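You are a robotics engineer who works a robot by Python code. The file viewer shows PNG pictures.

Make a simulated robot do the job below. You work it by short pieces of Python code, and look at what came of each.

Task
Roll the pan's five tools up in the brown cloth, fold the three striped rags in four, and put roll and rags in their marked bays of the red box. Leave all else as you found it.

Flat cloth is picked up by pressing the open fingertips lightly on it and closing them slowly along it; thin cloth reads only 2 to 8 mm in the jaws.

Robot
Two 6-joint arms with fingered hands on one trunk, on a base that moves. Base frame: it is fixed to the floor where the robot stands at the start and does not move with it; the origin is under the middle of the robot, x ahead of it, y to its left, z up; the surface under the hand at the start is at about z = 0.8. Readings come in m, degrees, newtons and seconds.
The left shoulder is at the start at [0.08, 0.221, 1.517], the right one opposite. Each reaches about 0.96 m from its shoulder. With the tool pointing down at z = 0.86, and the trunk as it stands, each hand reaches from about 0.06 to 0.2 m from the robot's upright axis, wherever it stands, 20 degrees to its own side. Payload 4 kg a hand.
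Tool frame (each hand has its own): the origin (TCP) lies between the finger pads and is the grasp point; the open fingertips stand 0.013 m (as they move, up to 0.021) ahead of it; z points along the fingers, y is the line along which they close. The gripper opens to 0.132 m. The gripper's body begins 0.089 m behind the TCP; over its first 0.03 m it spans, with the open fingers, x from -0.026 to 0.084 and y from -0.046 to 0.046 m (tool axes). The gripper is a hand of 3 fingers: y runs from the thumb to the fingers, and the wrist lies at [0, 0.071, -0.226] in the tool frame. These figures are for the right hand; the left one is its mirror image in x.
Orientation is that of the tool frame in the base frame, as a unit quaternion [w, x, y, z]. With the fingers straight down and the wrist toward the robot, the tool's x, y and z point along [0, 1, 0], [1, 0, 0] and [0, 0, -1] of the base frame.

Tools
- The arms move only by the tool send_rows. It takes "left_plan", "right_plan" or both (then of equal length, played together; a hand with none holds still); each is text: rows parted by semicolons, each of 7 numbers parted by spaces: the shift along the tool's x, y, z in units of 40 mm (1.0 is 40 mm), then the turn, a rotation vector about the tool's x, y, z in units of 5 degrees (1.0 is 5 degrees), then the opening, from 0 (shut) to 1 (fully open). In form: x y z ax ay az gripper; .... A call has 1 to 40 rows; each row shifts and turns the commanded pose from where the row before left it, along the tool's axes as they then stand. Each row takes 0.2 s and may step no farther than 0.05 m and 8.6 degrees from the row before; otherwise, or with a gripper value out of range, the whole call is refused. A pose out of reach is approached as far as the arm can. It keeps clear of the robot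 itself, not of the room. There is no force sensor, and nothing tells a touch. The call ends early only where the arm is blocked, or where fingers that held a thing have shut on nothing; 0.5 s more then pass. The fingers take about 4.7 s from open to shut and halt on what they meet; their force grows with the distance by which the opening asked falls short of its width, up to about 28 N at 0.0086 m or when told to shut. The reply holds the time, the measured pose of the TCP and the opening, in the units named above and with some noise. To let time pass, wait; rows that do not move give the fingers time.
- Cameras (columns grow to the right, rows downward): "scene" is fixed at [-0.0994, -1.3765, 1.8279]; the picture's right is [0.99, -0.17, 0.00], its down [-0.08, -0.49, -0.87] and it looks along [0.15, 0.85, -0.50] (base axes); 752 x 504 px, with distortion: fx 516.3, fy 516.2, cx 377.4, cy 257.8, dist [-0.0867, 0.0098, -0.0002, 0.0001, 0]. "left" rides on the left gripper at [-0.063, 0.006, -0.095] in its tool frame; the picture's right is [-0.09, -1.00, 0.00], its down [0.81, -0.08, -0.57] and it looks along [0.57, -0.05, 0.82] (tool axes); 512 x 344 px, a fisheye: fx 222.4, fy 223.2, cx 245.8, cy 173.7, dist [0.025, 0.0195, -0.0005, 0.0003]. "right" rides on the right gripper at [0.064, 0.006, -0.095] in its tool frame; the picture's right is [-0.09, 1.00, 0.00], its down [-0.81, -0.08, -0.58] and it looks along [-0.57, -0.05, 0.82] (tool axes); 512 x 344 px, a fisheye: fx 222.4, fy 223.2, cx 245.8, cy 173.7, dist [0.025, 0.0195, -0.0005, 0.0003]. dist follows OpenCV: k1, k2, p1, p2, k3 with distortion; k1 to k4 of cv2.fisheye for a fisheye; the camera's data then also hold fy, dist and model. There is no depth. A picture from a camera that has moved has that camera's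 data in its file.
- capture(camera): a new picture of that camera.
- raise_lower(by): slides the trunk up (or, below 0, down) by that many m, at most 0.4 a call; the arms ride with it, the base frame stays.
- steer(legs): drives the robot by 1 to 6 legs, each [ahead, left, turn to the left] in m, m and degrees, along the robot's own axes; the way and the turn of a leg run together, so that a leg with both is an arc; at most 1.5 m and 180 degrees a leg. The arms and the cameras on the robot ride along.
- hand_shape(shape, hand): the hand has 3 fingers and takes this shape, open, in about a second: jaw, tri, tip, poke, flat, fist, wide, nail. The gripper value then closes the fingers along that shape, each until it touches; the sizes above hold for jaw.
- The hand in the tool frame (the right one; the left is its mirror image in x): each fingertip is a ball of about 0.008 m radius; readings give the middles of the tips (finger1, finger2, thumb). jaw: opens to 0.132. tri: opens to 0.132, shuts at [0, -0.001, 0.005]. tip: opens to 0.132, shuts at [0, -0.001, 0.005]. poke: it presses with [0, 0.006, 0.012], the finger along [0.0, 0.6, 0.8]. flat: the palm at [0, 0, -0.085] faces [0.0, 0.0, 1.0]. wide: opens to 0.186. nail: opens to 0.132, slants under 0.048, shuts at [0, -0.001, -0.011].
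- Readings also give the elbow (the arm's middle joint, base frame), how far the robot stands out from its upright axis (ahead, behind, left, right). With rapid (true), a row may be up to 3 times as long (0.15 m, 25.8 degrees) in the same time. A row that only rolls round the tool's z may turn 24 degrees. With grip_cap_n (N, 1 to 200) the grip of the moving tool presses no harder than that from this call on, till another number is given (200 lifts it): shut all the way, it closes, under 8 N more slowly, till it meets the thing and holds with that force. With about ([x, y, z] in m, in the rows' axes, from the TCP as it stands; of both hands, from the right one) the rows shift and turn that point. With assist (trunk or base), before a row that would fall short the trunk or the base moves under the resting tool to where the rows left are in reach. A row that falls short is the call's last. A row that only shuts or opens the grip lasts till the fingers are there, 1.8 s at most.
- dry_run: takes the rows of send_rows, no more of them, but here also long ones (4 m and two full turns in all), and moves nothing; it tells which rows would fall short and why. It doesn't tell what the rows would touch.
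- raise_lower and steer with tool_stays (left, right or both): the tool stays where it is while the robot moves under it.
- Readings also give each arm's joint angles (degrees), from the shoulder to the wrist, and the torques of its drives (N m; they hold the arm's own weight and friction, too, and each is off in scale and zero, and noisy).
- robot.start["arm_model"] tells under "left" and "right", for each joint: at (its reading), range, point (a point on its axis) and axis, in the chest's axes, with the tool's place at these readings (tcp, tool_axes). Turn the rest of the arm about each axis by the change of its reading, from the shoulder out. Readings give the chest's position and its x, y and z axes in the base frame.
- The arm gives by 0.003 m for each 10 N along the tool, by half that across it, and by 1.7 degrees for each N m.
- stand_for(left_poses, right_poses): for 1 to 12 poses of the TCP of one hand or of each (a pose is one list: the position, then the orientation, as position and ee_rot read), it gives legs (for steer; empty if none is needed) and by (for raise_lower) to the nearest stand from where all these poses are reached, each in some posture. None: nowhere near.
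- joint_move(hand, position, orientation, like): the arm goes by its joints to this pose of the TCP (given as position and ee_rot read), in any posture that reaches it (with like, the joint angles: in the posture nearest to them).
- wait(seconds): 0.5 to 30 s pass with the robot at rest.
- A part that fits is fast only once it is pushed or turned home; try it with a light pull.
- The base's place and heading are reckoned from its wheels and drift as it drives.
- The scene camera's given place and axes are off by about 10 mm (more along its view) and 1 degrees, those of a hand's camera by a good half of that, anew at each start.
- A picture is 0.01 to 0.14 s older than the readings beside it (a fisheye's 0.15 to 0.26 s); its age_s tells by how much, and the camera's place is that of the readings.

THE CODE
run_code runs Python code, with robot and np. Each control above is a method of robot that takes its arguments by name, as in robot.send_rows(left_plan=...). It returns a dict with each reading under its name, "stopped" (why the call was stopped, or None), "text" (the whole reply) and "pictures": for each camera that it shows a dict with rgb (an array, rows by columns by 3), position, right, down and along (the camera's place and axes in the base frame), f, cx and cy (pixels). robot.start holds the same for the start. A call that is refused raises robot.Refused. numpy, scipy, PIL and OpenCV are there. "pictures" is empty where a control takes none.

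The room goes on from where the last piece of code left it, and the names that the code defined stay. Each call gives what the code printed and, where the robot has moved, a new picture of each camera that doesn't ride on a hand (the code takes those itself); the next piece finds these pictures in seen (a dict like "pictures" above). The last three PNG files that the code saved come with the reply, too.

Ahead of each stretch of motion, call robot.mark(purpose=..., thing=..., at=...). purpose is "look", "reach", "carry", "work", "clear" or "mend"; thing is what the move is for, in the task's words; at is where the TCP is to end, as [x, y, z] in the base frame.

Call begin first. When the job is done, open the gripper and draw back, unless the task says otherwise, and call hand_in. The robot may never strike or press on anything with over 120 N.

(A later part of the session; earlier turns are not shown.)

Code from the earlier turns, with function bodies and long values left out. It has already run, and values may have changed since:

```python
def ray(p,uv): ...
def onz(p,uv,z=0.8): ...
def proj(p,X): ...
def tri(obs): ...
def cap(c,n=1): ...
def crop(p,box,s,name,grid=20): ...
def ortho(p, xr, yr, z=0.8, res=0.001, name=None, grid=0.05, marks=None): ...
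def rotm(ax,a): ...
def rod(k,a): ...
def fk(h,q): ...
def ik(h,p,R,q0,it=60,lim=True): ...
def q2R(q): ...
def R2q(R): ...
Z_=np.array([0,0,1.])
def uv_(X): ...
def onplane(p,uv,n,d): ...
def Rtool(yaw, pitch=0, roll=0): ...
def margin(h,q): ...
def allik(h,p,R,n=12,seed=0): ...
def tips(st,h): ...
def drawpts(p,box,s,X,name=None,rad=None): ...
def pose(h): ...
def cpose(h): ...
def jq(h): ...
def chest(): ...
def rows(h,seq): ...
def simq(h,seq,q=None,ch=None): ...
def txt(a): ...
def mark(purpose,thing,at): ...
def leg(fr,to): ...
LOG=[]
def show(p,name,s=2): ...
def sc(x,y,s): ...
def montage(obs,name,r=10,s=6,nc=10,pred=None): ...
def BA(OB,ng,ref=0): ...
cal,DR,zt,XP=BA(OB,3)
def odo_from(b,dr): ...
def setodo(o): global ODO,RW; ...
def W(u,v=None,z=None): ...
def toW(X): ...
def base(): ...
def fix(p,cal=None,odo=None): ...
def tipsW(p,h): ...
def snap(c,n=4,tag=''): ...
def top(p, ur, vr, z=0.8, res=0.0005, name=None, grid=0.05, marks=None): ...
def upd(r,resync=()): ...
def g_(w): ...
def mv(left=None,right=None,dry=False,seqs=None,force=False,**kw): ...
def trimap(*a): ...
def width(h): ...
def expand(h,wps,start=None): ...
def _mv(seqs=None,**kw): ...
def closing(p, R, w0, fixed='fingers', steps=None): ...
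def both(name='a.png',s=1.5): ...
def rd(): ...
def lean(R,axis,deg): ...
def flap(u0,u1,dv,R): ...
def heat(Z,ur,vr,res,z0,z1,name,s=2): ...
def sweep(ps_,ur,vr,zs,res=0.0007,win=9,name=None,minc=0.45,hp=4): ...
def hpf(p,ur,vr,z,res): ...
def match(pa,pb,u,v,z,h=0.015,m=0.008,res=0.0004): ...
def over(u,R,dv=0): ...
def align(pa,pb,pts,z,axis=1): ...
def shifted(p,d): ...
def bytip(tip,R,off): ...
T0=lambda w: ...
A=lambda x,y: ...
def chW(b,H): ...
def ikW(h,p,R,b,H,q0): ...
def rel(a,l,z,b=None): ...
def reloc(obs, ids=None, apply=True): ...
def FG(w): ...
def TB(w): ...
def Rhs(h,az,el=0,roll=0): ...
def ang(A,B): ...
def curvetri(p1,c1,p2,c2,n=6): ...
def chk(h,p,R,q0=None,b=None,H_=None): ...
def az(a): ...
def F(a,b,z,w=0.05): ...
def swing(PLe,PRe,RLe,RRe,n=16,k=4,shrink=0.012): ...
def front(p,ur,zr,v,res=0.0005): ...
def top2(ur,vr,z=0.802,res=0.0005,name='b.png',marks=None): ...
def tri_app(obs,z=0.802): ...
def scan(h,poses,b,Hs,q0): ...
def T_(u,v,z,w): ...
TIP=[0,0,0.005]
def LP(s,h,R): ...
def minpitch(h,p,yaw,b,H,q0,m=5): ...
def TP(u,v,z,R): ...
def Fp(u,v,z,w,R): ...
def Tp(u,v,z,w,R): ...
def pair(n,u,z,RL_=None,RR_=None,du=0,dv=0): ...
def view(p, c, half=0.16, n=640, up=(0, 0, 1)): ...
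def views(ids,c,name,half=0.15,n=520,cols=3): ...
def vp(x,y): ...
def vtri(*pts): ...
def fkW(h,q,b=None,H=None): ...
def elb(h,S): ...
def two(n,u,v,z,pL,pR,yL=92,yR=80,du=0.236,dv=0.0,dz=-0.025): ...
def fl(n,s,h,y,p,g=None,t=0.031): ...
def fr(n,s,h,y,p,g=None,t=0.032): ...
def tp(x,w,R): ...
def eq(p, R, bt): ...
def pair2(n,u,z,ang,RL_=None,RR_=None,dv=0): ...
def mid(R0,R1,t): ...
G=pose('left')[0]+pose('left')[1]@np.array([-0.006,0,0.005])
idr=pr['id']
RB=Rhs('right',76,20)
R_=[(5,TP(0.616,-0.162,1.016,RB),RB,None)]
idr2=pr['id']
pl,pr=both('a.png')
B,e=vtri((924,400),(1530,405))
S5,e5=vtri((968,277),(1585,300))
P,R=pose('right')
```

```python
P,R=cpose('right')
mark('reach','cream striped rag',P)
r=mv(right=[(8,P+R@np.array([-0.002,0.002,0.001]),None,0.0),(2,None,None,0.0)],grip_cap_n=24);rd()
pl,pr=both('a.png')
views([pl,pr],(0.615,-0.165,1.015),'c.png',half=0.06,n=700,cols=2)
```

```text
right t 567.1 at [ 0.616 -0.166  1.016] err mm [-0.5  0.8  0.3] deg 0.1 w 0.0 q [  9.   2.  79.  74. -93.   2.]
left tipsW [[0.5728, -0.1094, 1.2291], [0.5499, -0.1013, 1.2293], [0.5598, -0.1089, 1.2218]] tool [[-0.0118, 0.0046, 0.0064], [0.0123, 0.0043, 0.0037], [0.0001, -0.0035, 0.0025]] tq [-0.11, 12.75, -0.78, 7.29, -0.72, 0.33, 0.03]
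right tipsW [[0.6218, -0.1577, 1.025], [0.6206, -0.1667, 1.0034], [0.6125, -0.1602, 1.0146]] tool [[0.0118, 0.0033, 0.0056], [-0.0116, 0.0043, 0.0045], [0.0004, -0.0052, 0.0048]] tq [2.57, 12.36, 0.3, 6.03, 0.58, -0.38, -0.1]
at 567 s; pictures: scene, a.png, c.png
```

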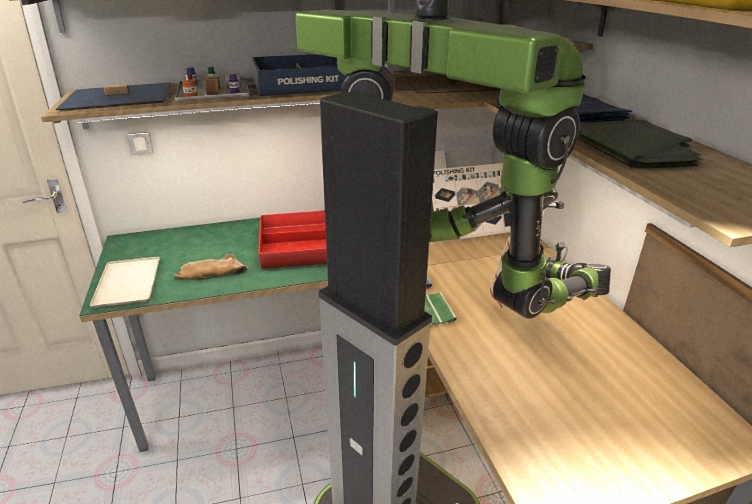

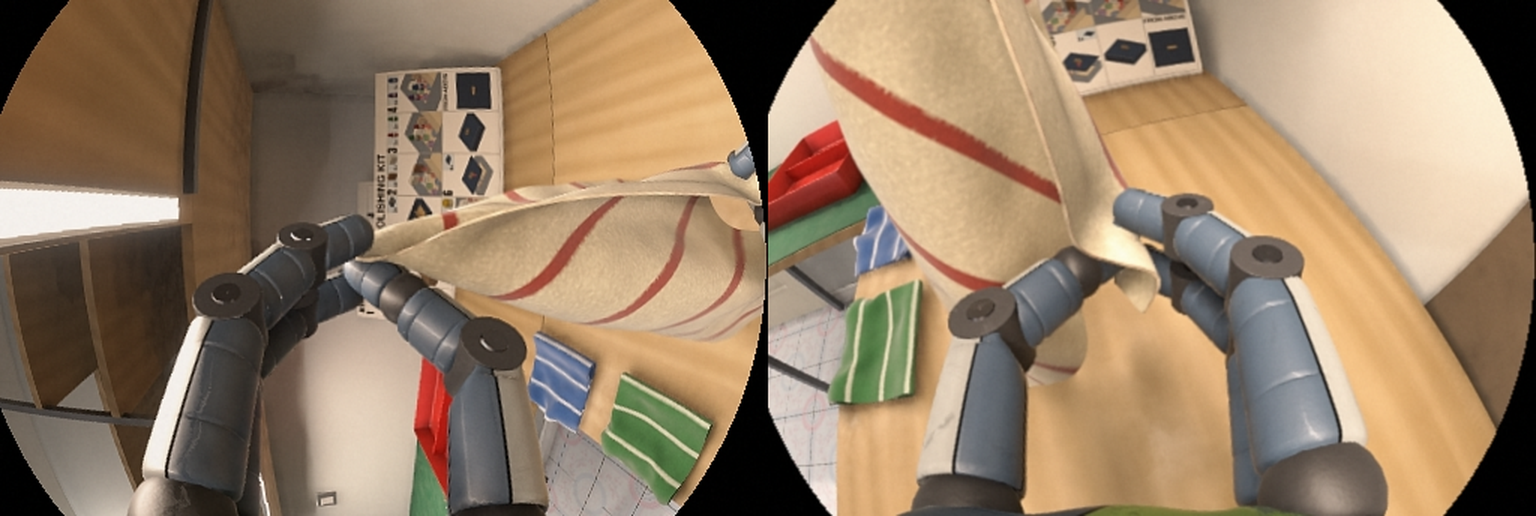

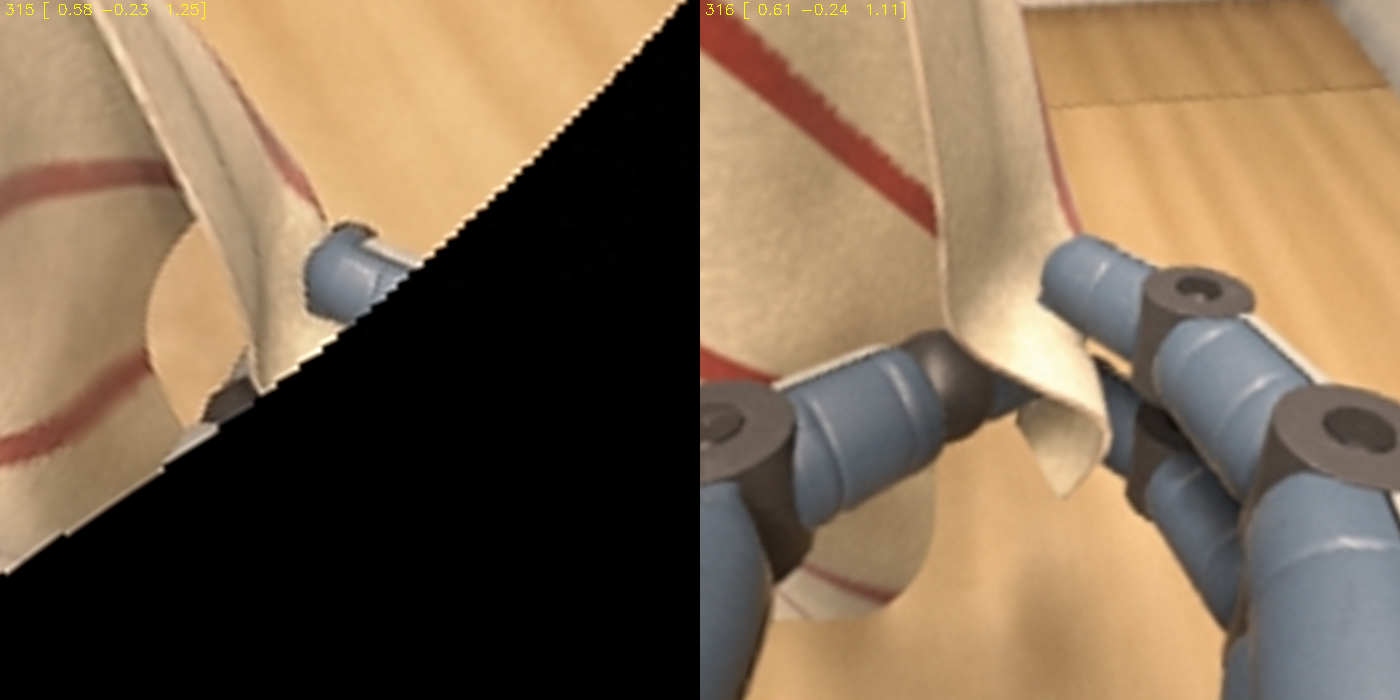

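```python
print([(i,LOG[i]['cam'],np.round(fix(LOG[i])['position'],2).tolist()) for i in range(293,302)])
p=fix(LOG[297])
crop(p,(330,180,512,344),6,'b.png',grid=10)
top(p,(-1.2,0.6),(-2.2,-0.3),0.0,0.002,'c.png',0.2);
cand=[]
for i,p in enumerate(LOG):
    if p['cam']=='scene':continue
    q=fix(p);uv=proj(q,[[-0.05,-1.05,0.1]])[0]
    if np.hypot(uv[0]-246,uv[1]-174)<235 and 5<uv[1]<340: cand.append((i,uv.round().tolist()))
print(cand)
```

```text
[(293, 'left', [0.72, -0.1, 0.93]), (294, 'right', [0.58, -0.34, 0.99]), (295, 'left', [0.68, -0.09, 0.97]), (296, 'right', [0.58, -0.34, 0.99]), (297, 'left', [0.68, -0.09, 1.12]), (298, 'right', [0.58, -0.34, 1.14]), (299, 'left', [0.59, -0.23, 1.25]), (300, 'right', [0.58, -0.34, 1.14]), (301, 'scene', [-0.23, -1.36, 1.84])]
[(2, [188.0, 239.0]), (3, [119.0, 264.0]), (6, [48.0, 279.0]), (28, [16.0, 161.0]), (30, [19.0, 159.0]), (31, [288.0, 271.0]), (32, [301.0, 269.0]), (33, [290.0, 273.0]), (34, [300.0, 268.0]), (35, [290.0, 273.0]), (36, [300.0, 269.0]), (37, [290.0, 273.0]), (38, [305.0, 268.0]), (39, [290.0, 273.0]), (40, [303.0, 268.0]), (41, [290.0, 272.0]), (42, [304.0, 268.0]), (43, [290.0, 156.0]), (44, [287.0, 152.0]), (46, [283.0, 248.0]), (47, [292.0, 243.0]), (49, [283.0, 248.0]), (50, [292.0, 243.0]), (51, [277.0, 278.0]), (52, [294.0, 275.0]), (53, [279.0, 292.0]), (54, [294.0, 288.0]), (55, [279.0, 294.0]), (56, [295.0, 290.0]), (57, [277.0, 294.0]), (58, [296.0, 289.0]), (59, [278.0, 294.0]), (60, [299.0, 289.0]), (61, [278.0, 294.0]), (62, [299.0, 289.0]), (67, [308.0, 338.0]), (68, [298.0, 288.0]), (70, [298.0, 288.0]), (71, [21.0, 175.0]), (72, [298.0, 288.0]), (73, [20.0, 175.0]), (74, [298.0, 288.0]), (77, [298.0, 288.0]), (79, [298.0, 270.0]), (81, [298.0, 270.0]), (82, [22.0, 175.0]), (83, [298.0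, 270.0]), (86, [298.0, 270.0]), (88, [298.0, 270.0]), (89, [13.0, 181.0]), (90, [298.0, 270.0]), (91, [13.0, 181.0]), (93, [298.0, 270.0]), (94, [20.0, 168.0]), (95, [298.0, 270.0]), (96, [20.0, 169.0]), (97, [286.0, 274.0]), (98, [19.0, 159.0]), (99, [301.0, 305.0]), (101, [301.0, 305.0]), (102, [21.0, 174.0]), (103, [301.0, 305.0]), (106, [301.0, 305.0]), (107, [17.0, 178.0]), (108, [301.0, 306.0]), (289, [434.0, 227.0]), (291, [434.0, 224.0]), (293, [432.0, 224.0]), (295, [430.0, 214.0]), (297, [414.0, 205.0])]
at 567 s; pictures: b.png, c.png
```

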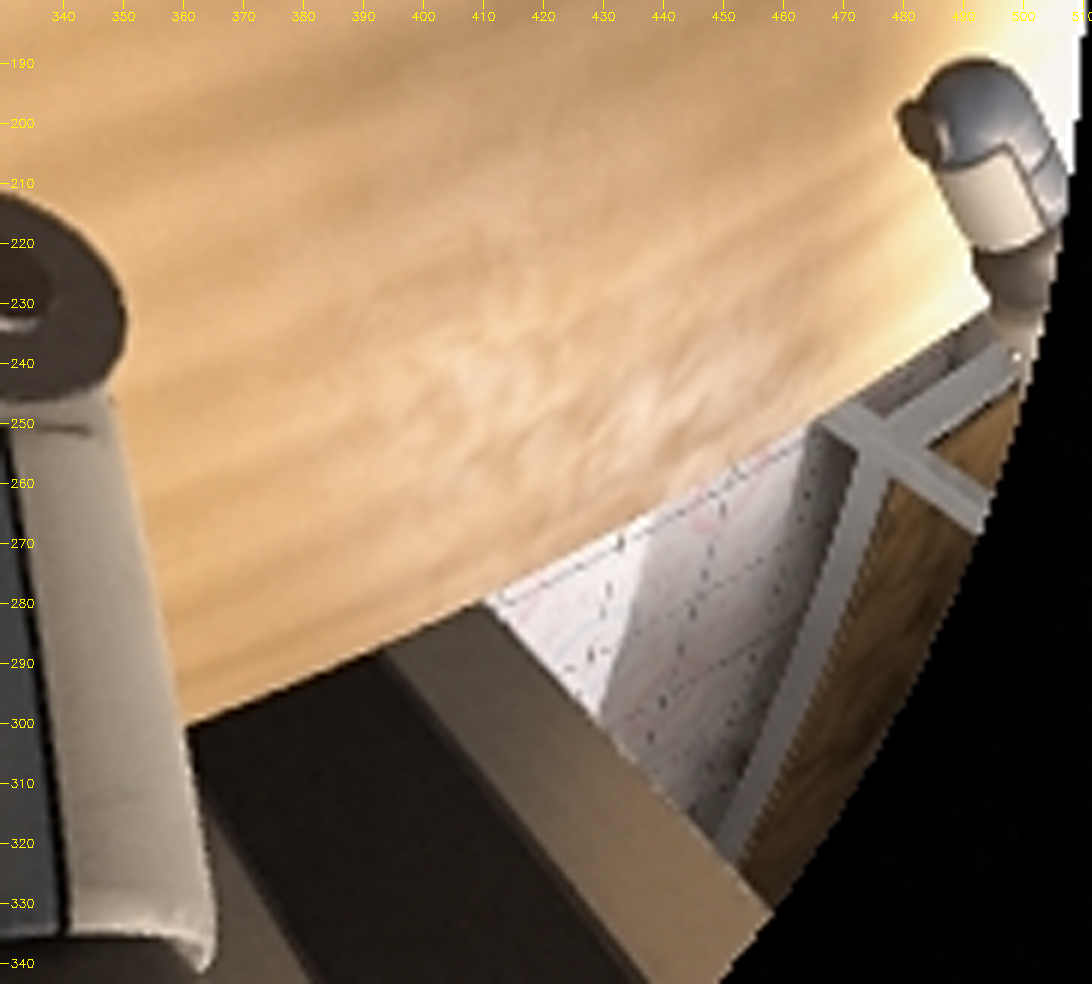

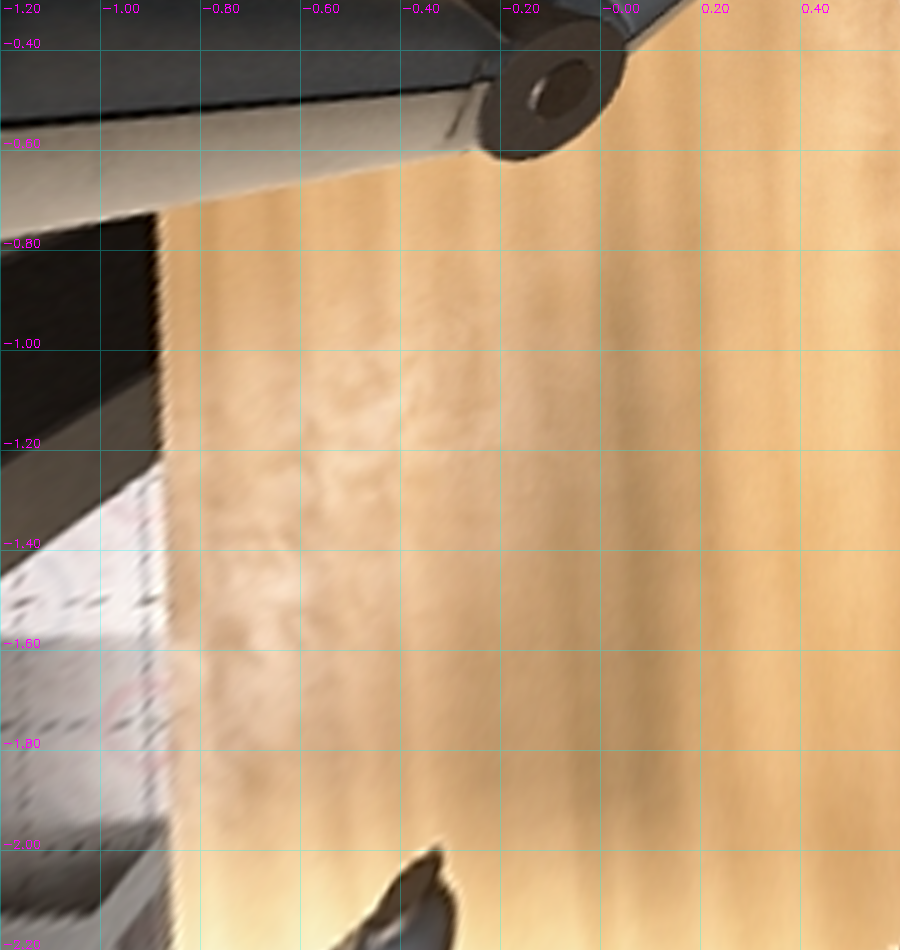

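```python
views([3,6,71,89],(0.1,-0.95,0.1),'b.png',half=0.6,n=500,cols=2)
b5=(-0.025,-0.77,68.5)
RLe=Rtool(92,73);RRe=Rtool(88,68)
PLe5=TP(0.215,-0.43,1.135,RLe);PRe5=TP(0.445,-0.43,1.118,RRe)
pLq,RLq=eq(PLe5,RLe,b5);pRq,RRq=eq(PRe5,RRe,b5);print(pLq,pRq)
L,R_=swing(pLq,pRq,RLq,RRq,n=20,shrink=0.002)
S=mv(left=L,right=R_,dry=True)
print([float(np.round(np.linalg.norm(a[0]+a[1]@TIP-b[0]-b[1]@TIP),3)) for a,b in zip(S['left'],S['right'])])
```

```text
[ 0.496 -0.262  1.136] [ 0.677 -0.404  1.12 ]
left n 20 step 0.013 rot 0.6 ikerr 0.0001@5 margin [ 37.  72.  38. 122.   5.  89.] dq 1 qend [ -70.    7.  102.  -35. -108.   83.]
right n 20 step 0.016 rot 4.2 ikerr 0.0000@17 margin [ 74.  52.  23.  94.  13. 124.] dq 4 qend [ 33. -14. 124.  22. -92. -48.]
[0.224, 0.224, 0.224, 0.224, 0.225, 0.225, 0.225, 0.225, 0.225, 0.226, 0.226, 0.226, 0.227, 0.227, 0.228, 0.228, 0.228, 0.228, 0.229, 0.231]
at 568 s; pictures: scene, b.png
```

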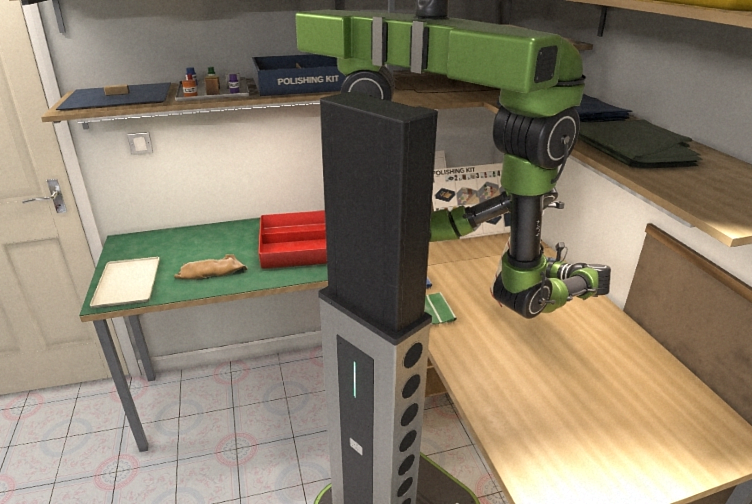

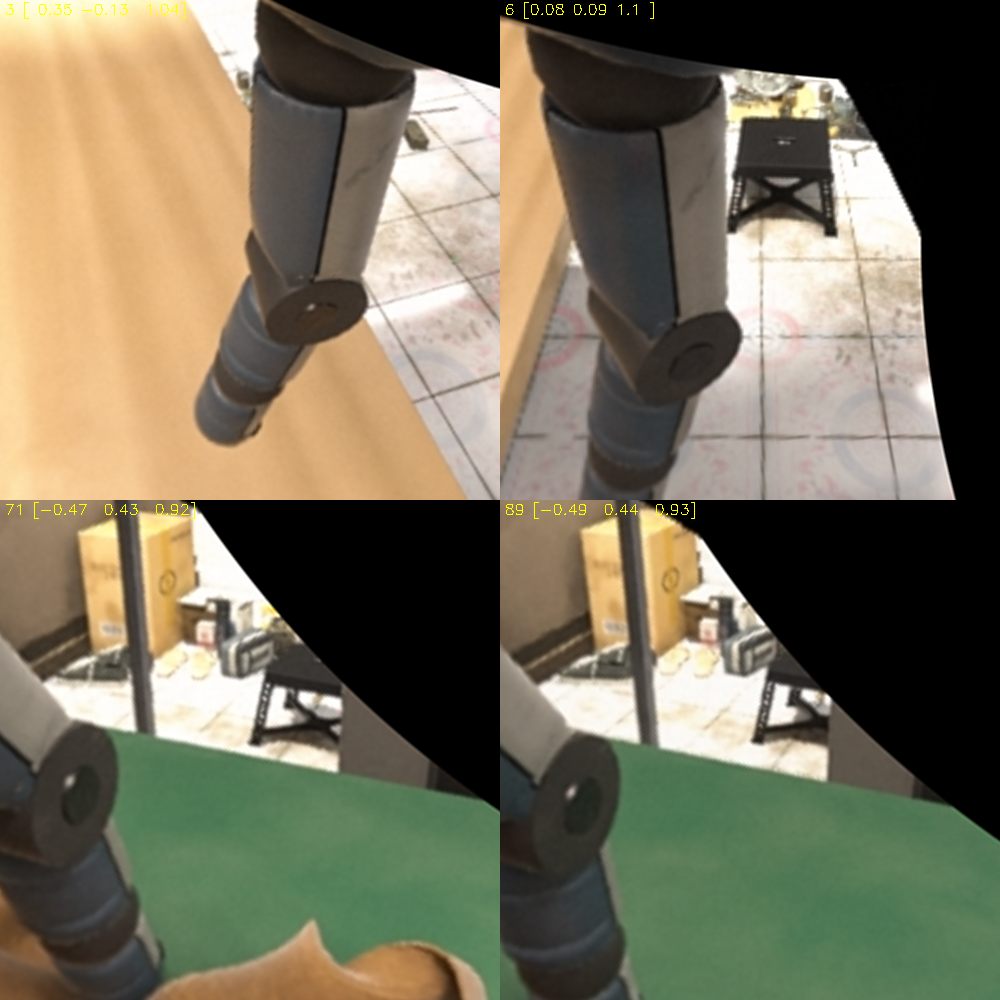

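```python
for q in [(732,236),(832,238),(255,743),(757,743)]:
    p,uv=vp(*q);print(q,onz(p,uv,0.0).round(3))
print(vtri((732,236),(255,743)))
p,uv=vp(142,700);o=np.array(p['position']);d=ray(p,uv)[0]
for u in (0.28,0.30,0.32):print('leg',(o+d*(u-o[0])/d[0]).round(3))
views([6,71,3],(0.05,-1.2,0.1),'b.png',half=0.35,n=600,cols=3)
```

```text
(732, 236) [[ 0.15  -1.105  0.   ]]
(832, 238) [[-0.12  -1.101  0.   ]]
(255, 743) [[ 0.17  -1.159  0.   ]]
(757, 743) [[ 0.166 -1.159  0.   ]]
(array([ 0.142, -1.071,  0.042]), [[-0.8, 1.3], [1.3, 0.1]])
leg [ 0.28  -0.774  0.274]
leg [ 0.3   -0.806  0.257]
leg [ 0.32  -0.839  0.239]
at 568 s; pictures: b.png
```

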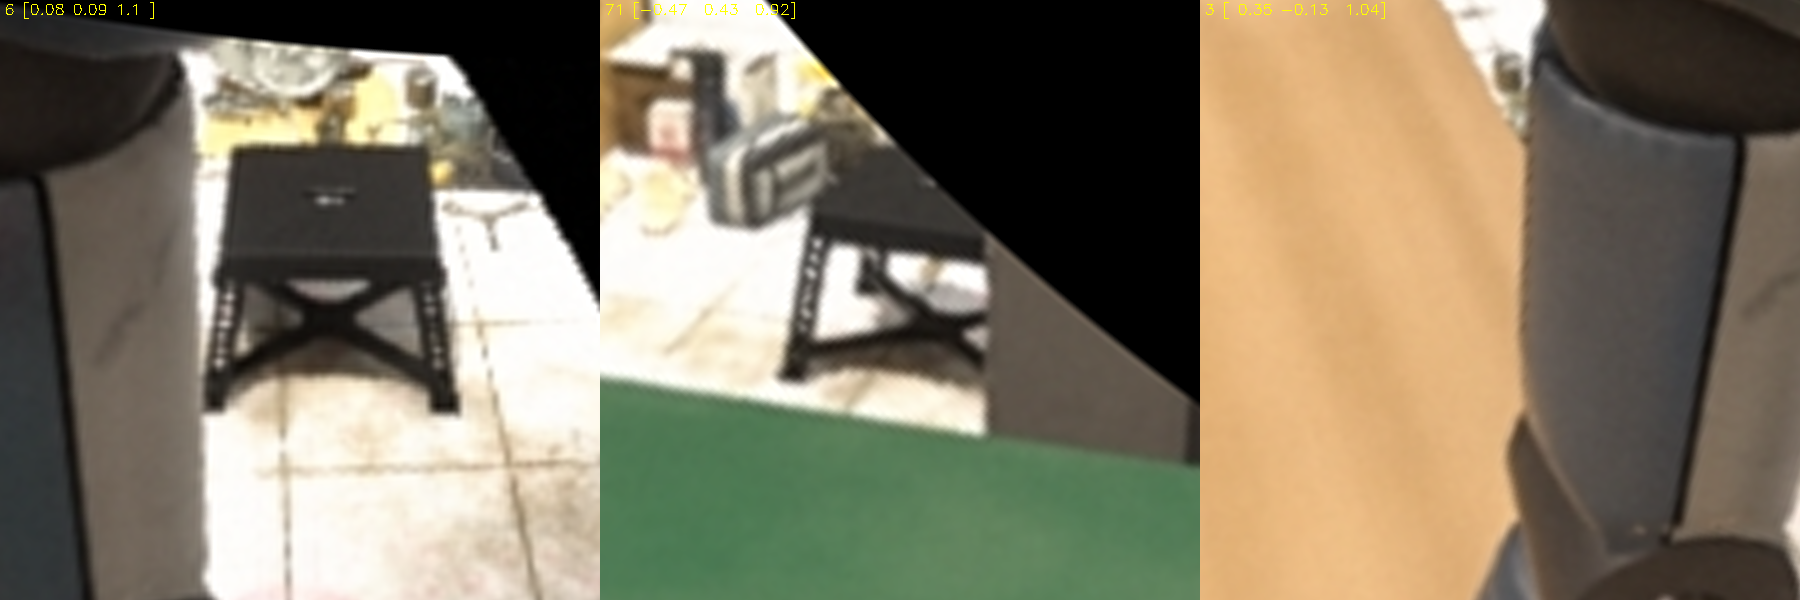

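```python
def clear(b0,lg,pts,n=20):
    out=[]
    for t in np.linspace(0,1,n):
        th=np.radians(lg[2])*t;d=np.array(lg[:2])*t
        if abs(th)>1e-6:d=np.array([[np.sin(th),-(1-np.cos(th))],[1-np.cos(th),np.sin(th)]])/th@d
        a=np.radians(b0[2]);c=np.array(b0[:2])+rod(Z_,a)[:2,:2]@d
        q=np.abs((np.array(pts)-c)@rod(Z_,a+th)[:2,:2])-(0.25-0.13)
        out.append(np.linalg.norm(np.maximum(q,0),axis=1)-0.13)
    return np.array(out).min(0).round(3)
OBS=[(0.27,-0.77),(0.27,-0.82),(0.15,-1.08),(0.05,-1.08),(-0.12,-1.08)]
b5=(-0.025,-0.74,68.5);print(leg(base(),b5),clear(base(),leg(base(),b5),OBS))
PLe5=TP(0.215,-0.415,1.135,RLe);PRe5=TP(0.445,-0.415,1.118,RRe)
pLq,RLq=eq(PLe5,RLe,b5);pRq,RRq=eq(PRe5,RRe,b5);print(pLq,pRq)
L,R_=swing(pLq,pRq,RLq,RRq,n=20,shrink=0.002)
mark('work','cream striped rag',pRq)
r=mv(left=L,right=R_)
pl,pr=both('a.png')
```

```text
[-0.364353893366281, -0.14480528997753114, 38.30056246621427] [0.035 0.054 0.083 0.055 0.101]
[ 0.487 -0.274  1.136] [ 0.667 -0.416  1.12 ]
left t 572.2 at [ 0.486 -0.275  1.138] err mm [-0.8 -1.   1.1] deg 0.4 w 0.0 q [ -72.    8.  101.  -35. -109.   85.]
right t 572.2 at [ 0.666 -0.415  1.121] err mm [-0.9  0.6  0.8] deg 0.3 w 0.0 q [ 36. -16. 125.  23. -93. -51.]
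at 573 s; pictures: scene, a.png
```

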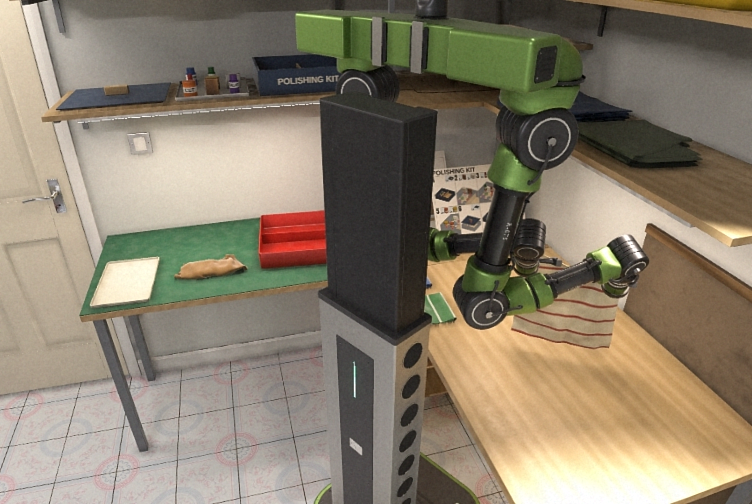

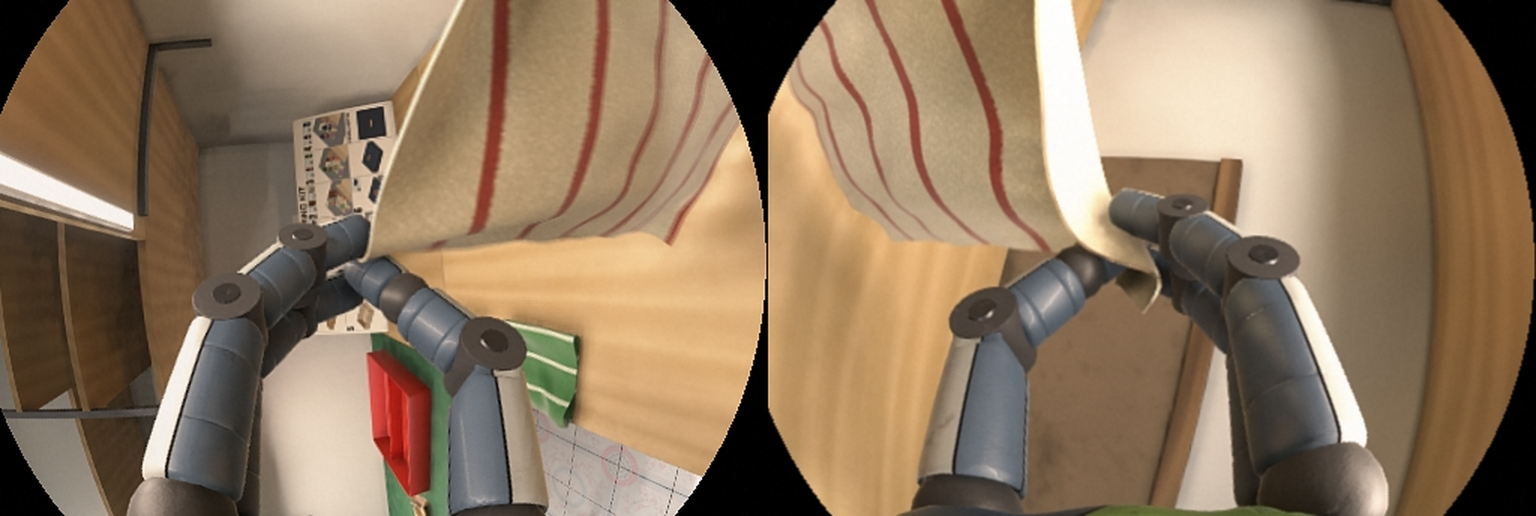

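```python
ps=snap('scene',6)
pl,pr=both('a.png')
crop(ps,(490,230,650,360),8,'b.png',grid=10)
crop(pl,(200,90,400,200),8,'c.png',grid=10);
```

```text
at 573 s; pictures: a.png, b.png, c.png
```

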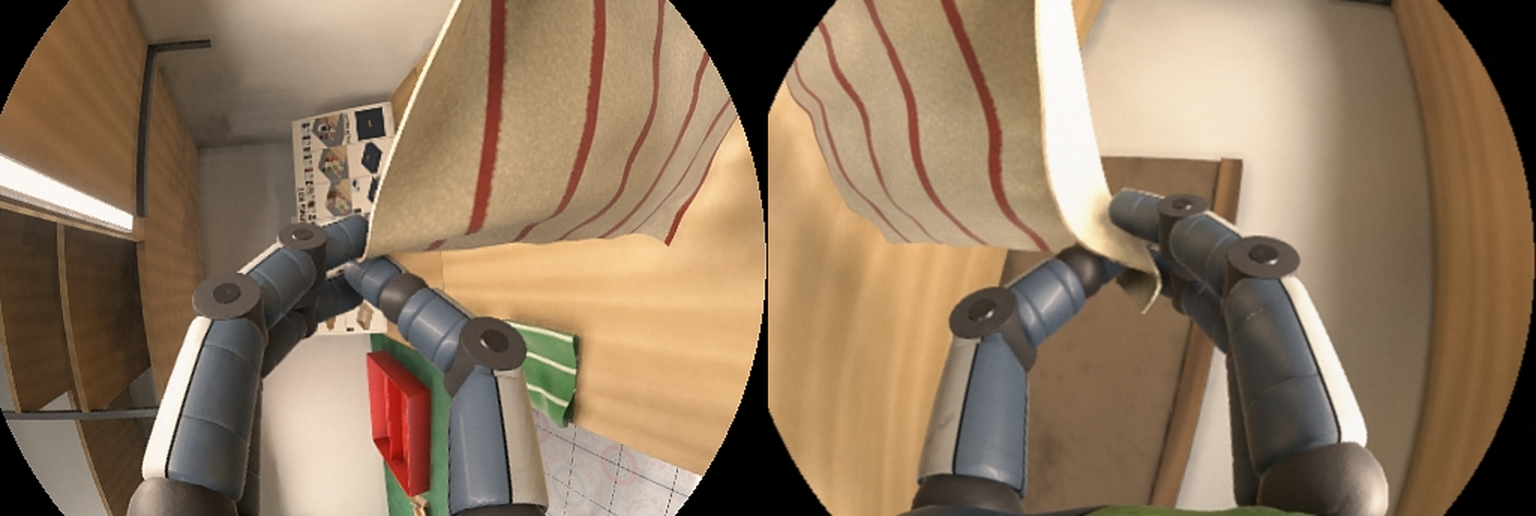

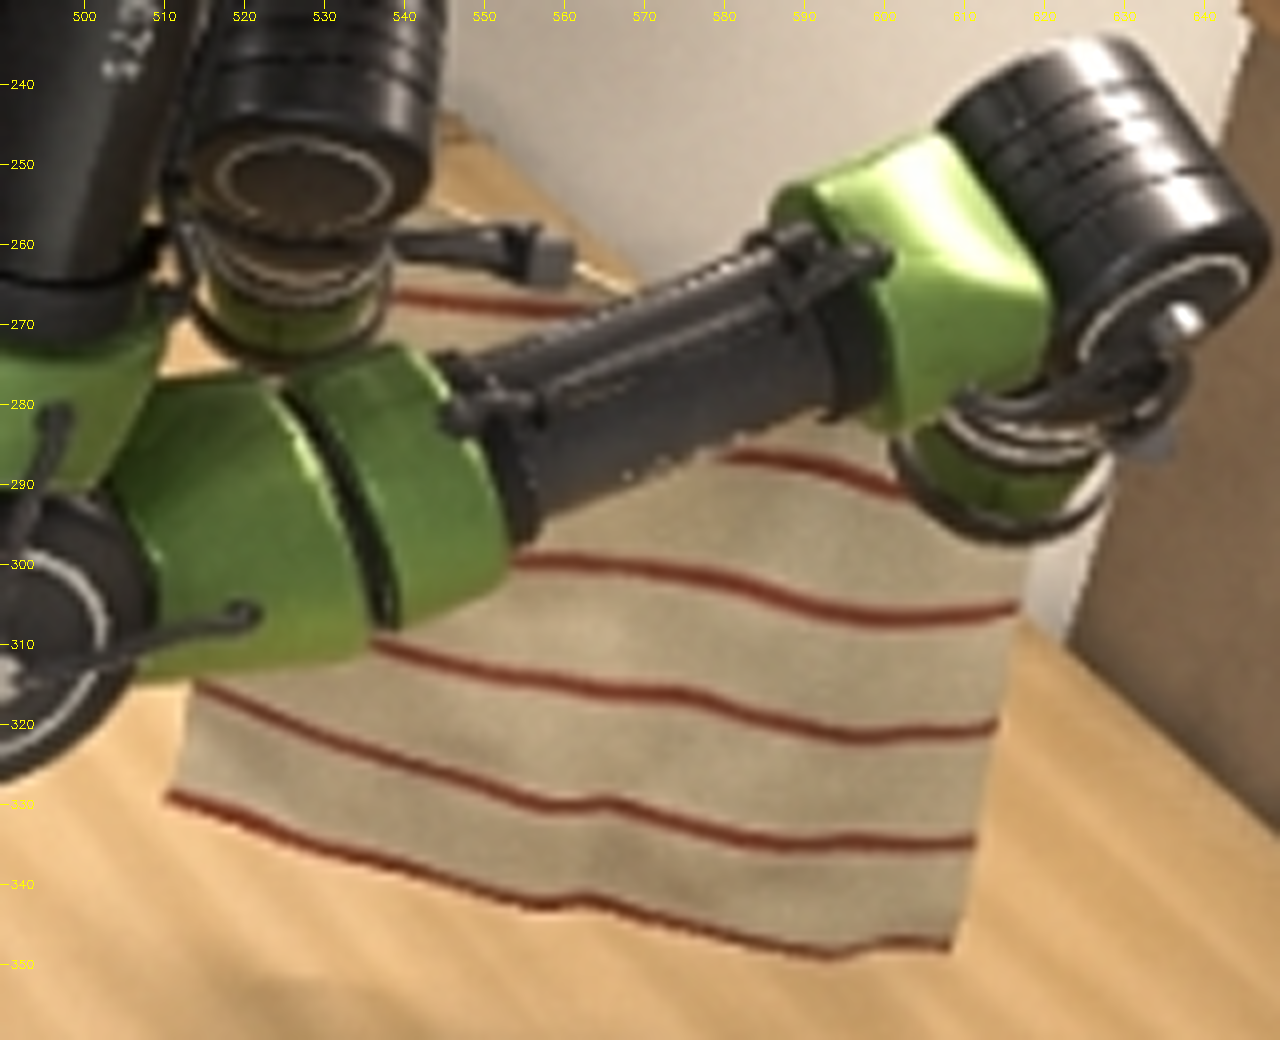

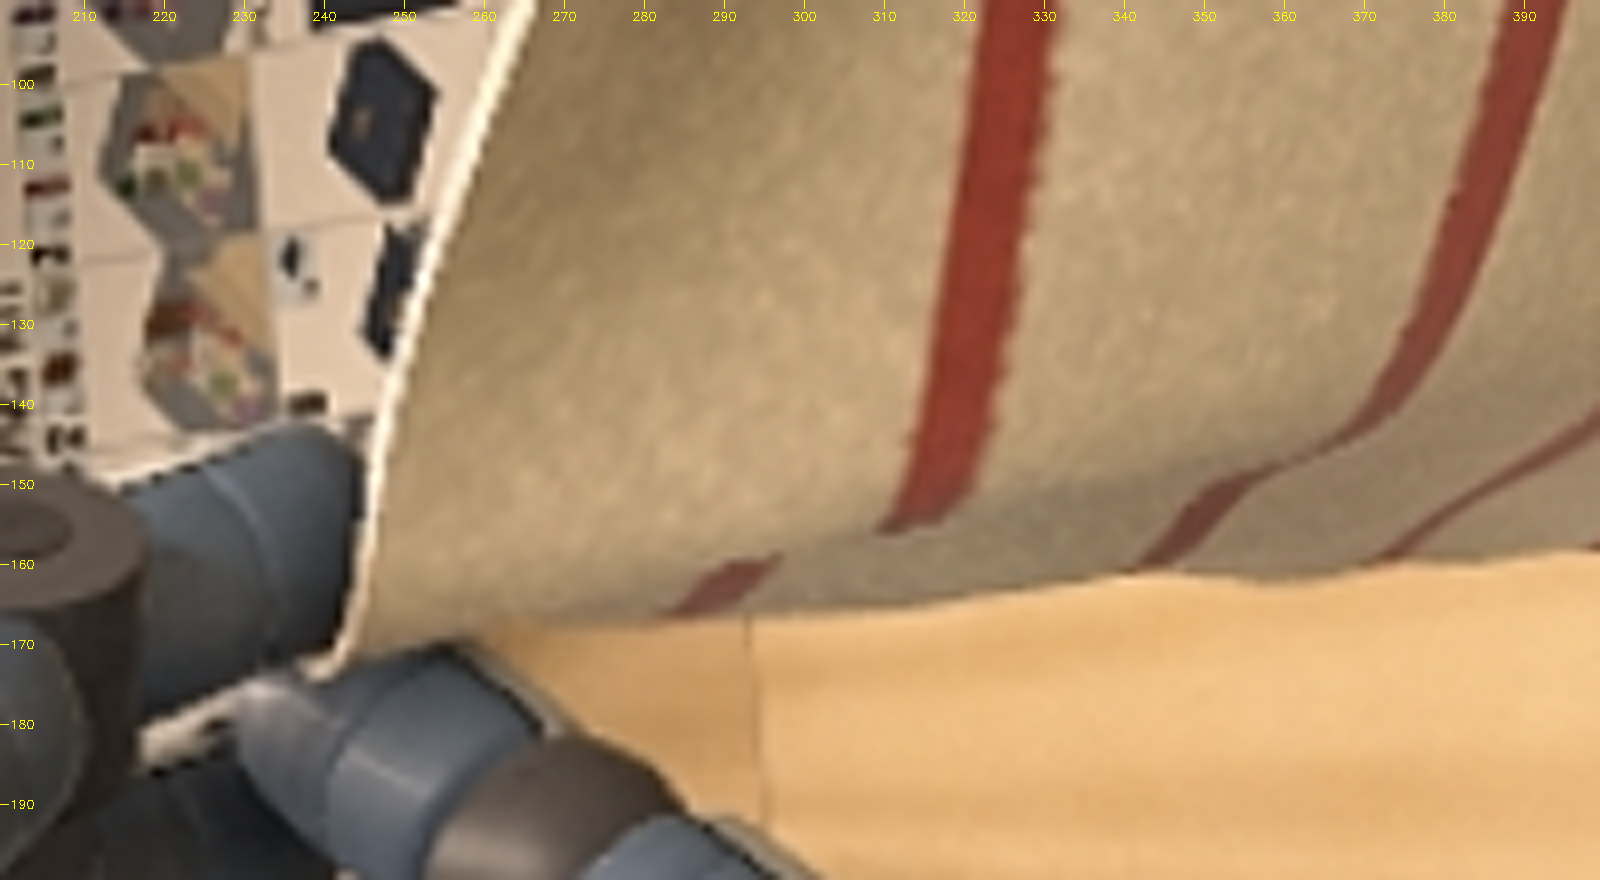

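```python
mark('work','cream striped rag',PRe5)
r=robot.steer(legs=[leg(base(),b5)]);upd(r,('left','right'));print(r['stopped'],base(),pose('left')[0],pose('right')[0])
pl,pr=both('a.png');pl,pr=both('a.png')
views([pl,pr],(0.33,-0.38,0.96),'c.png',half=0.24,n=760,cols=2)
```

```text
None (-0.022864836131002642, -0.7355354342651459, 67.19943753378574) [ 0.223 -0.424  1.138] [ 0.452 -0.428  1.121]
at 577 s; pictures: scene, a.png, c.png
```

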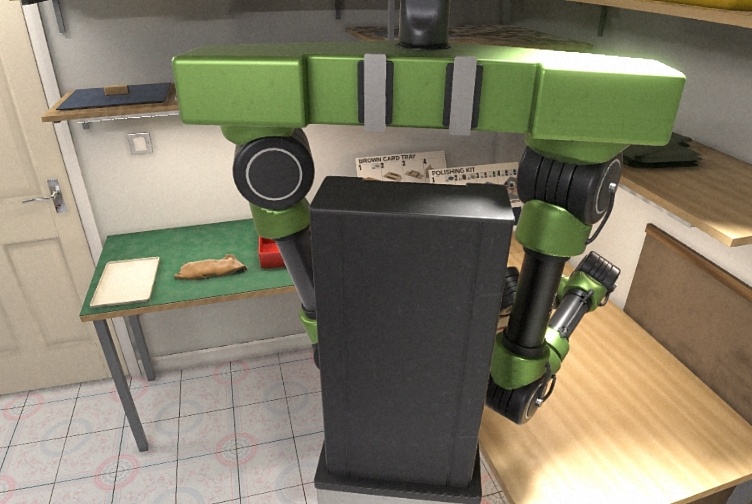

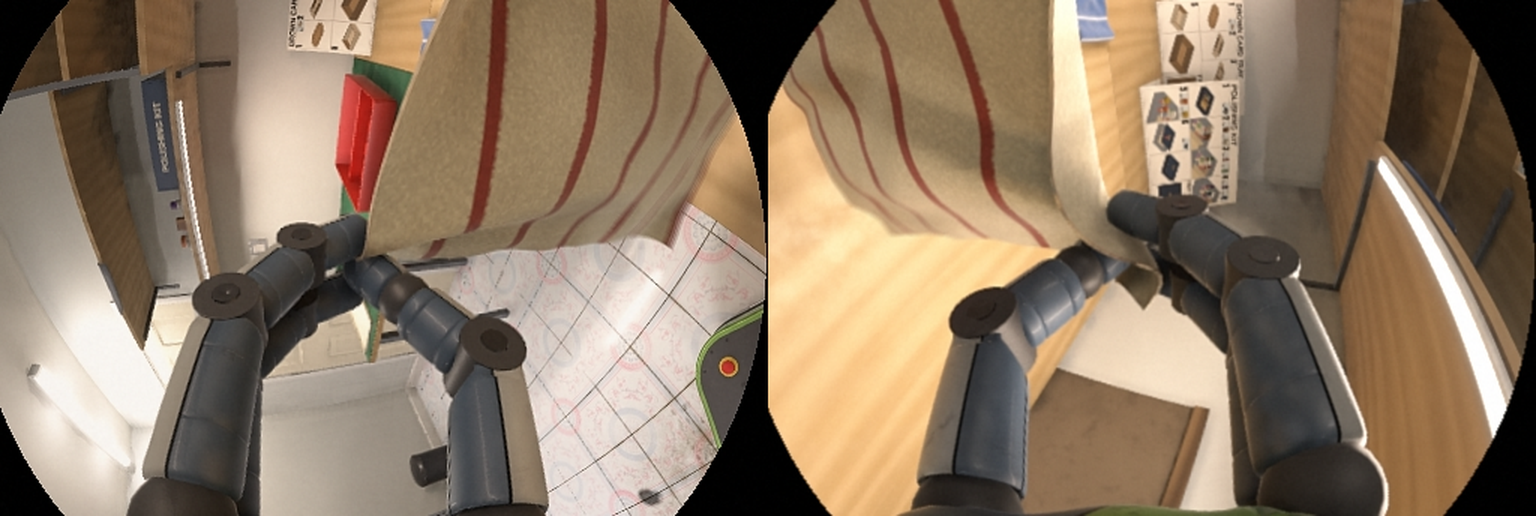

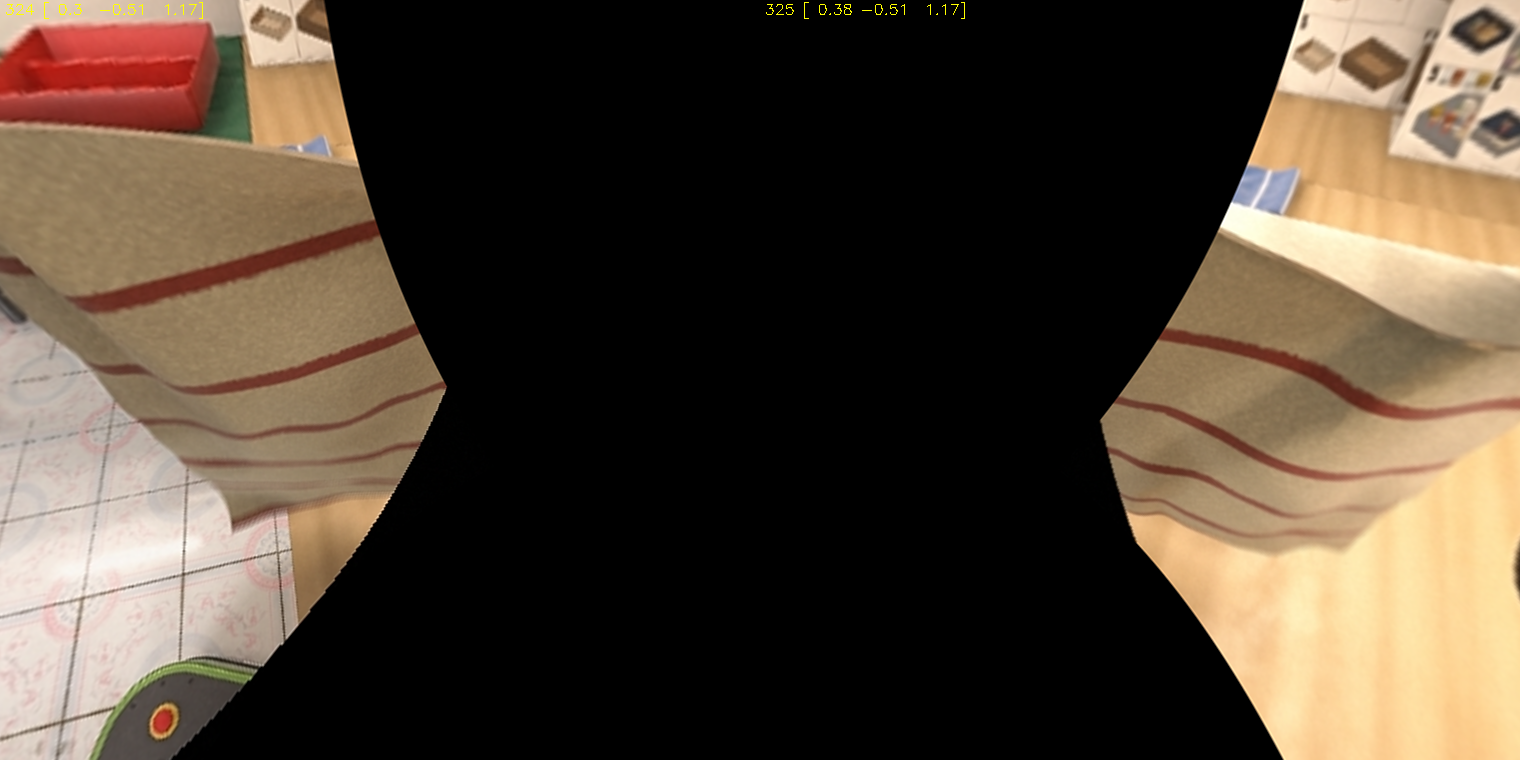

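```python
pl,pr=both('a.png')
print(proj(pl,[XP['k3']]),proj(pr,[XP['k1'],XP['k2']]))
crop(pl,(190,0,310,100),8,'b.png',grid=10)
crop(pr,(200,0,330,150),7,'c.png',grid=10)
views([pl,pr],(0.33,-0.40,0.85),'a.png',half=0.2,n=760,cols=2)
```

```text
[[246.909  40.183]] [[249.6    53.497]
 [258.495 137.89 ]]
at 580 s; pictures: b.png, c.png, a.png
```

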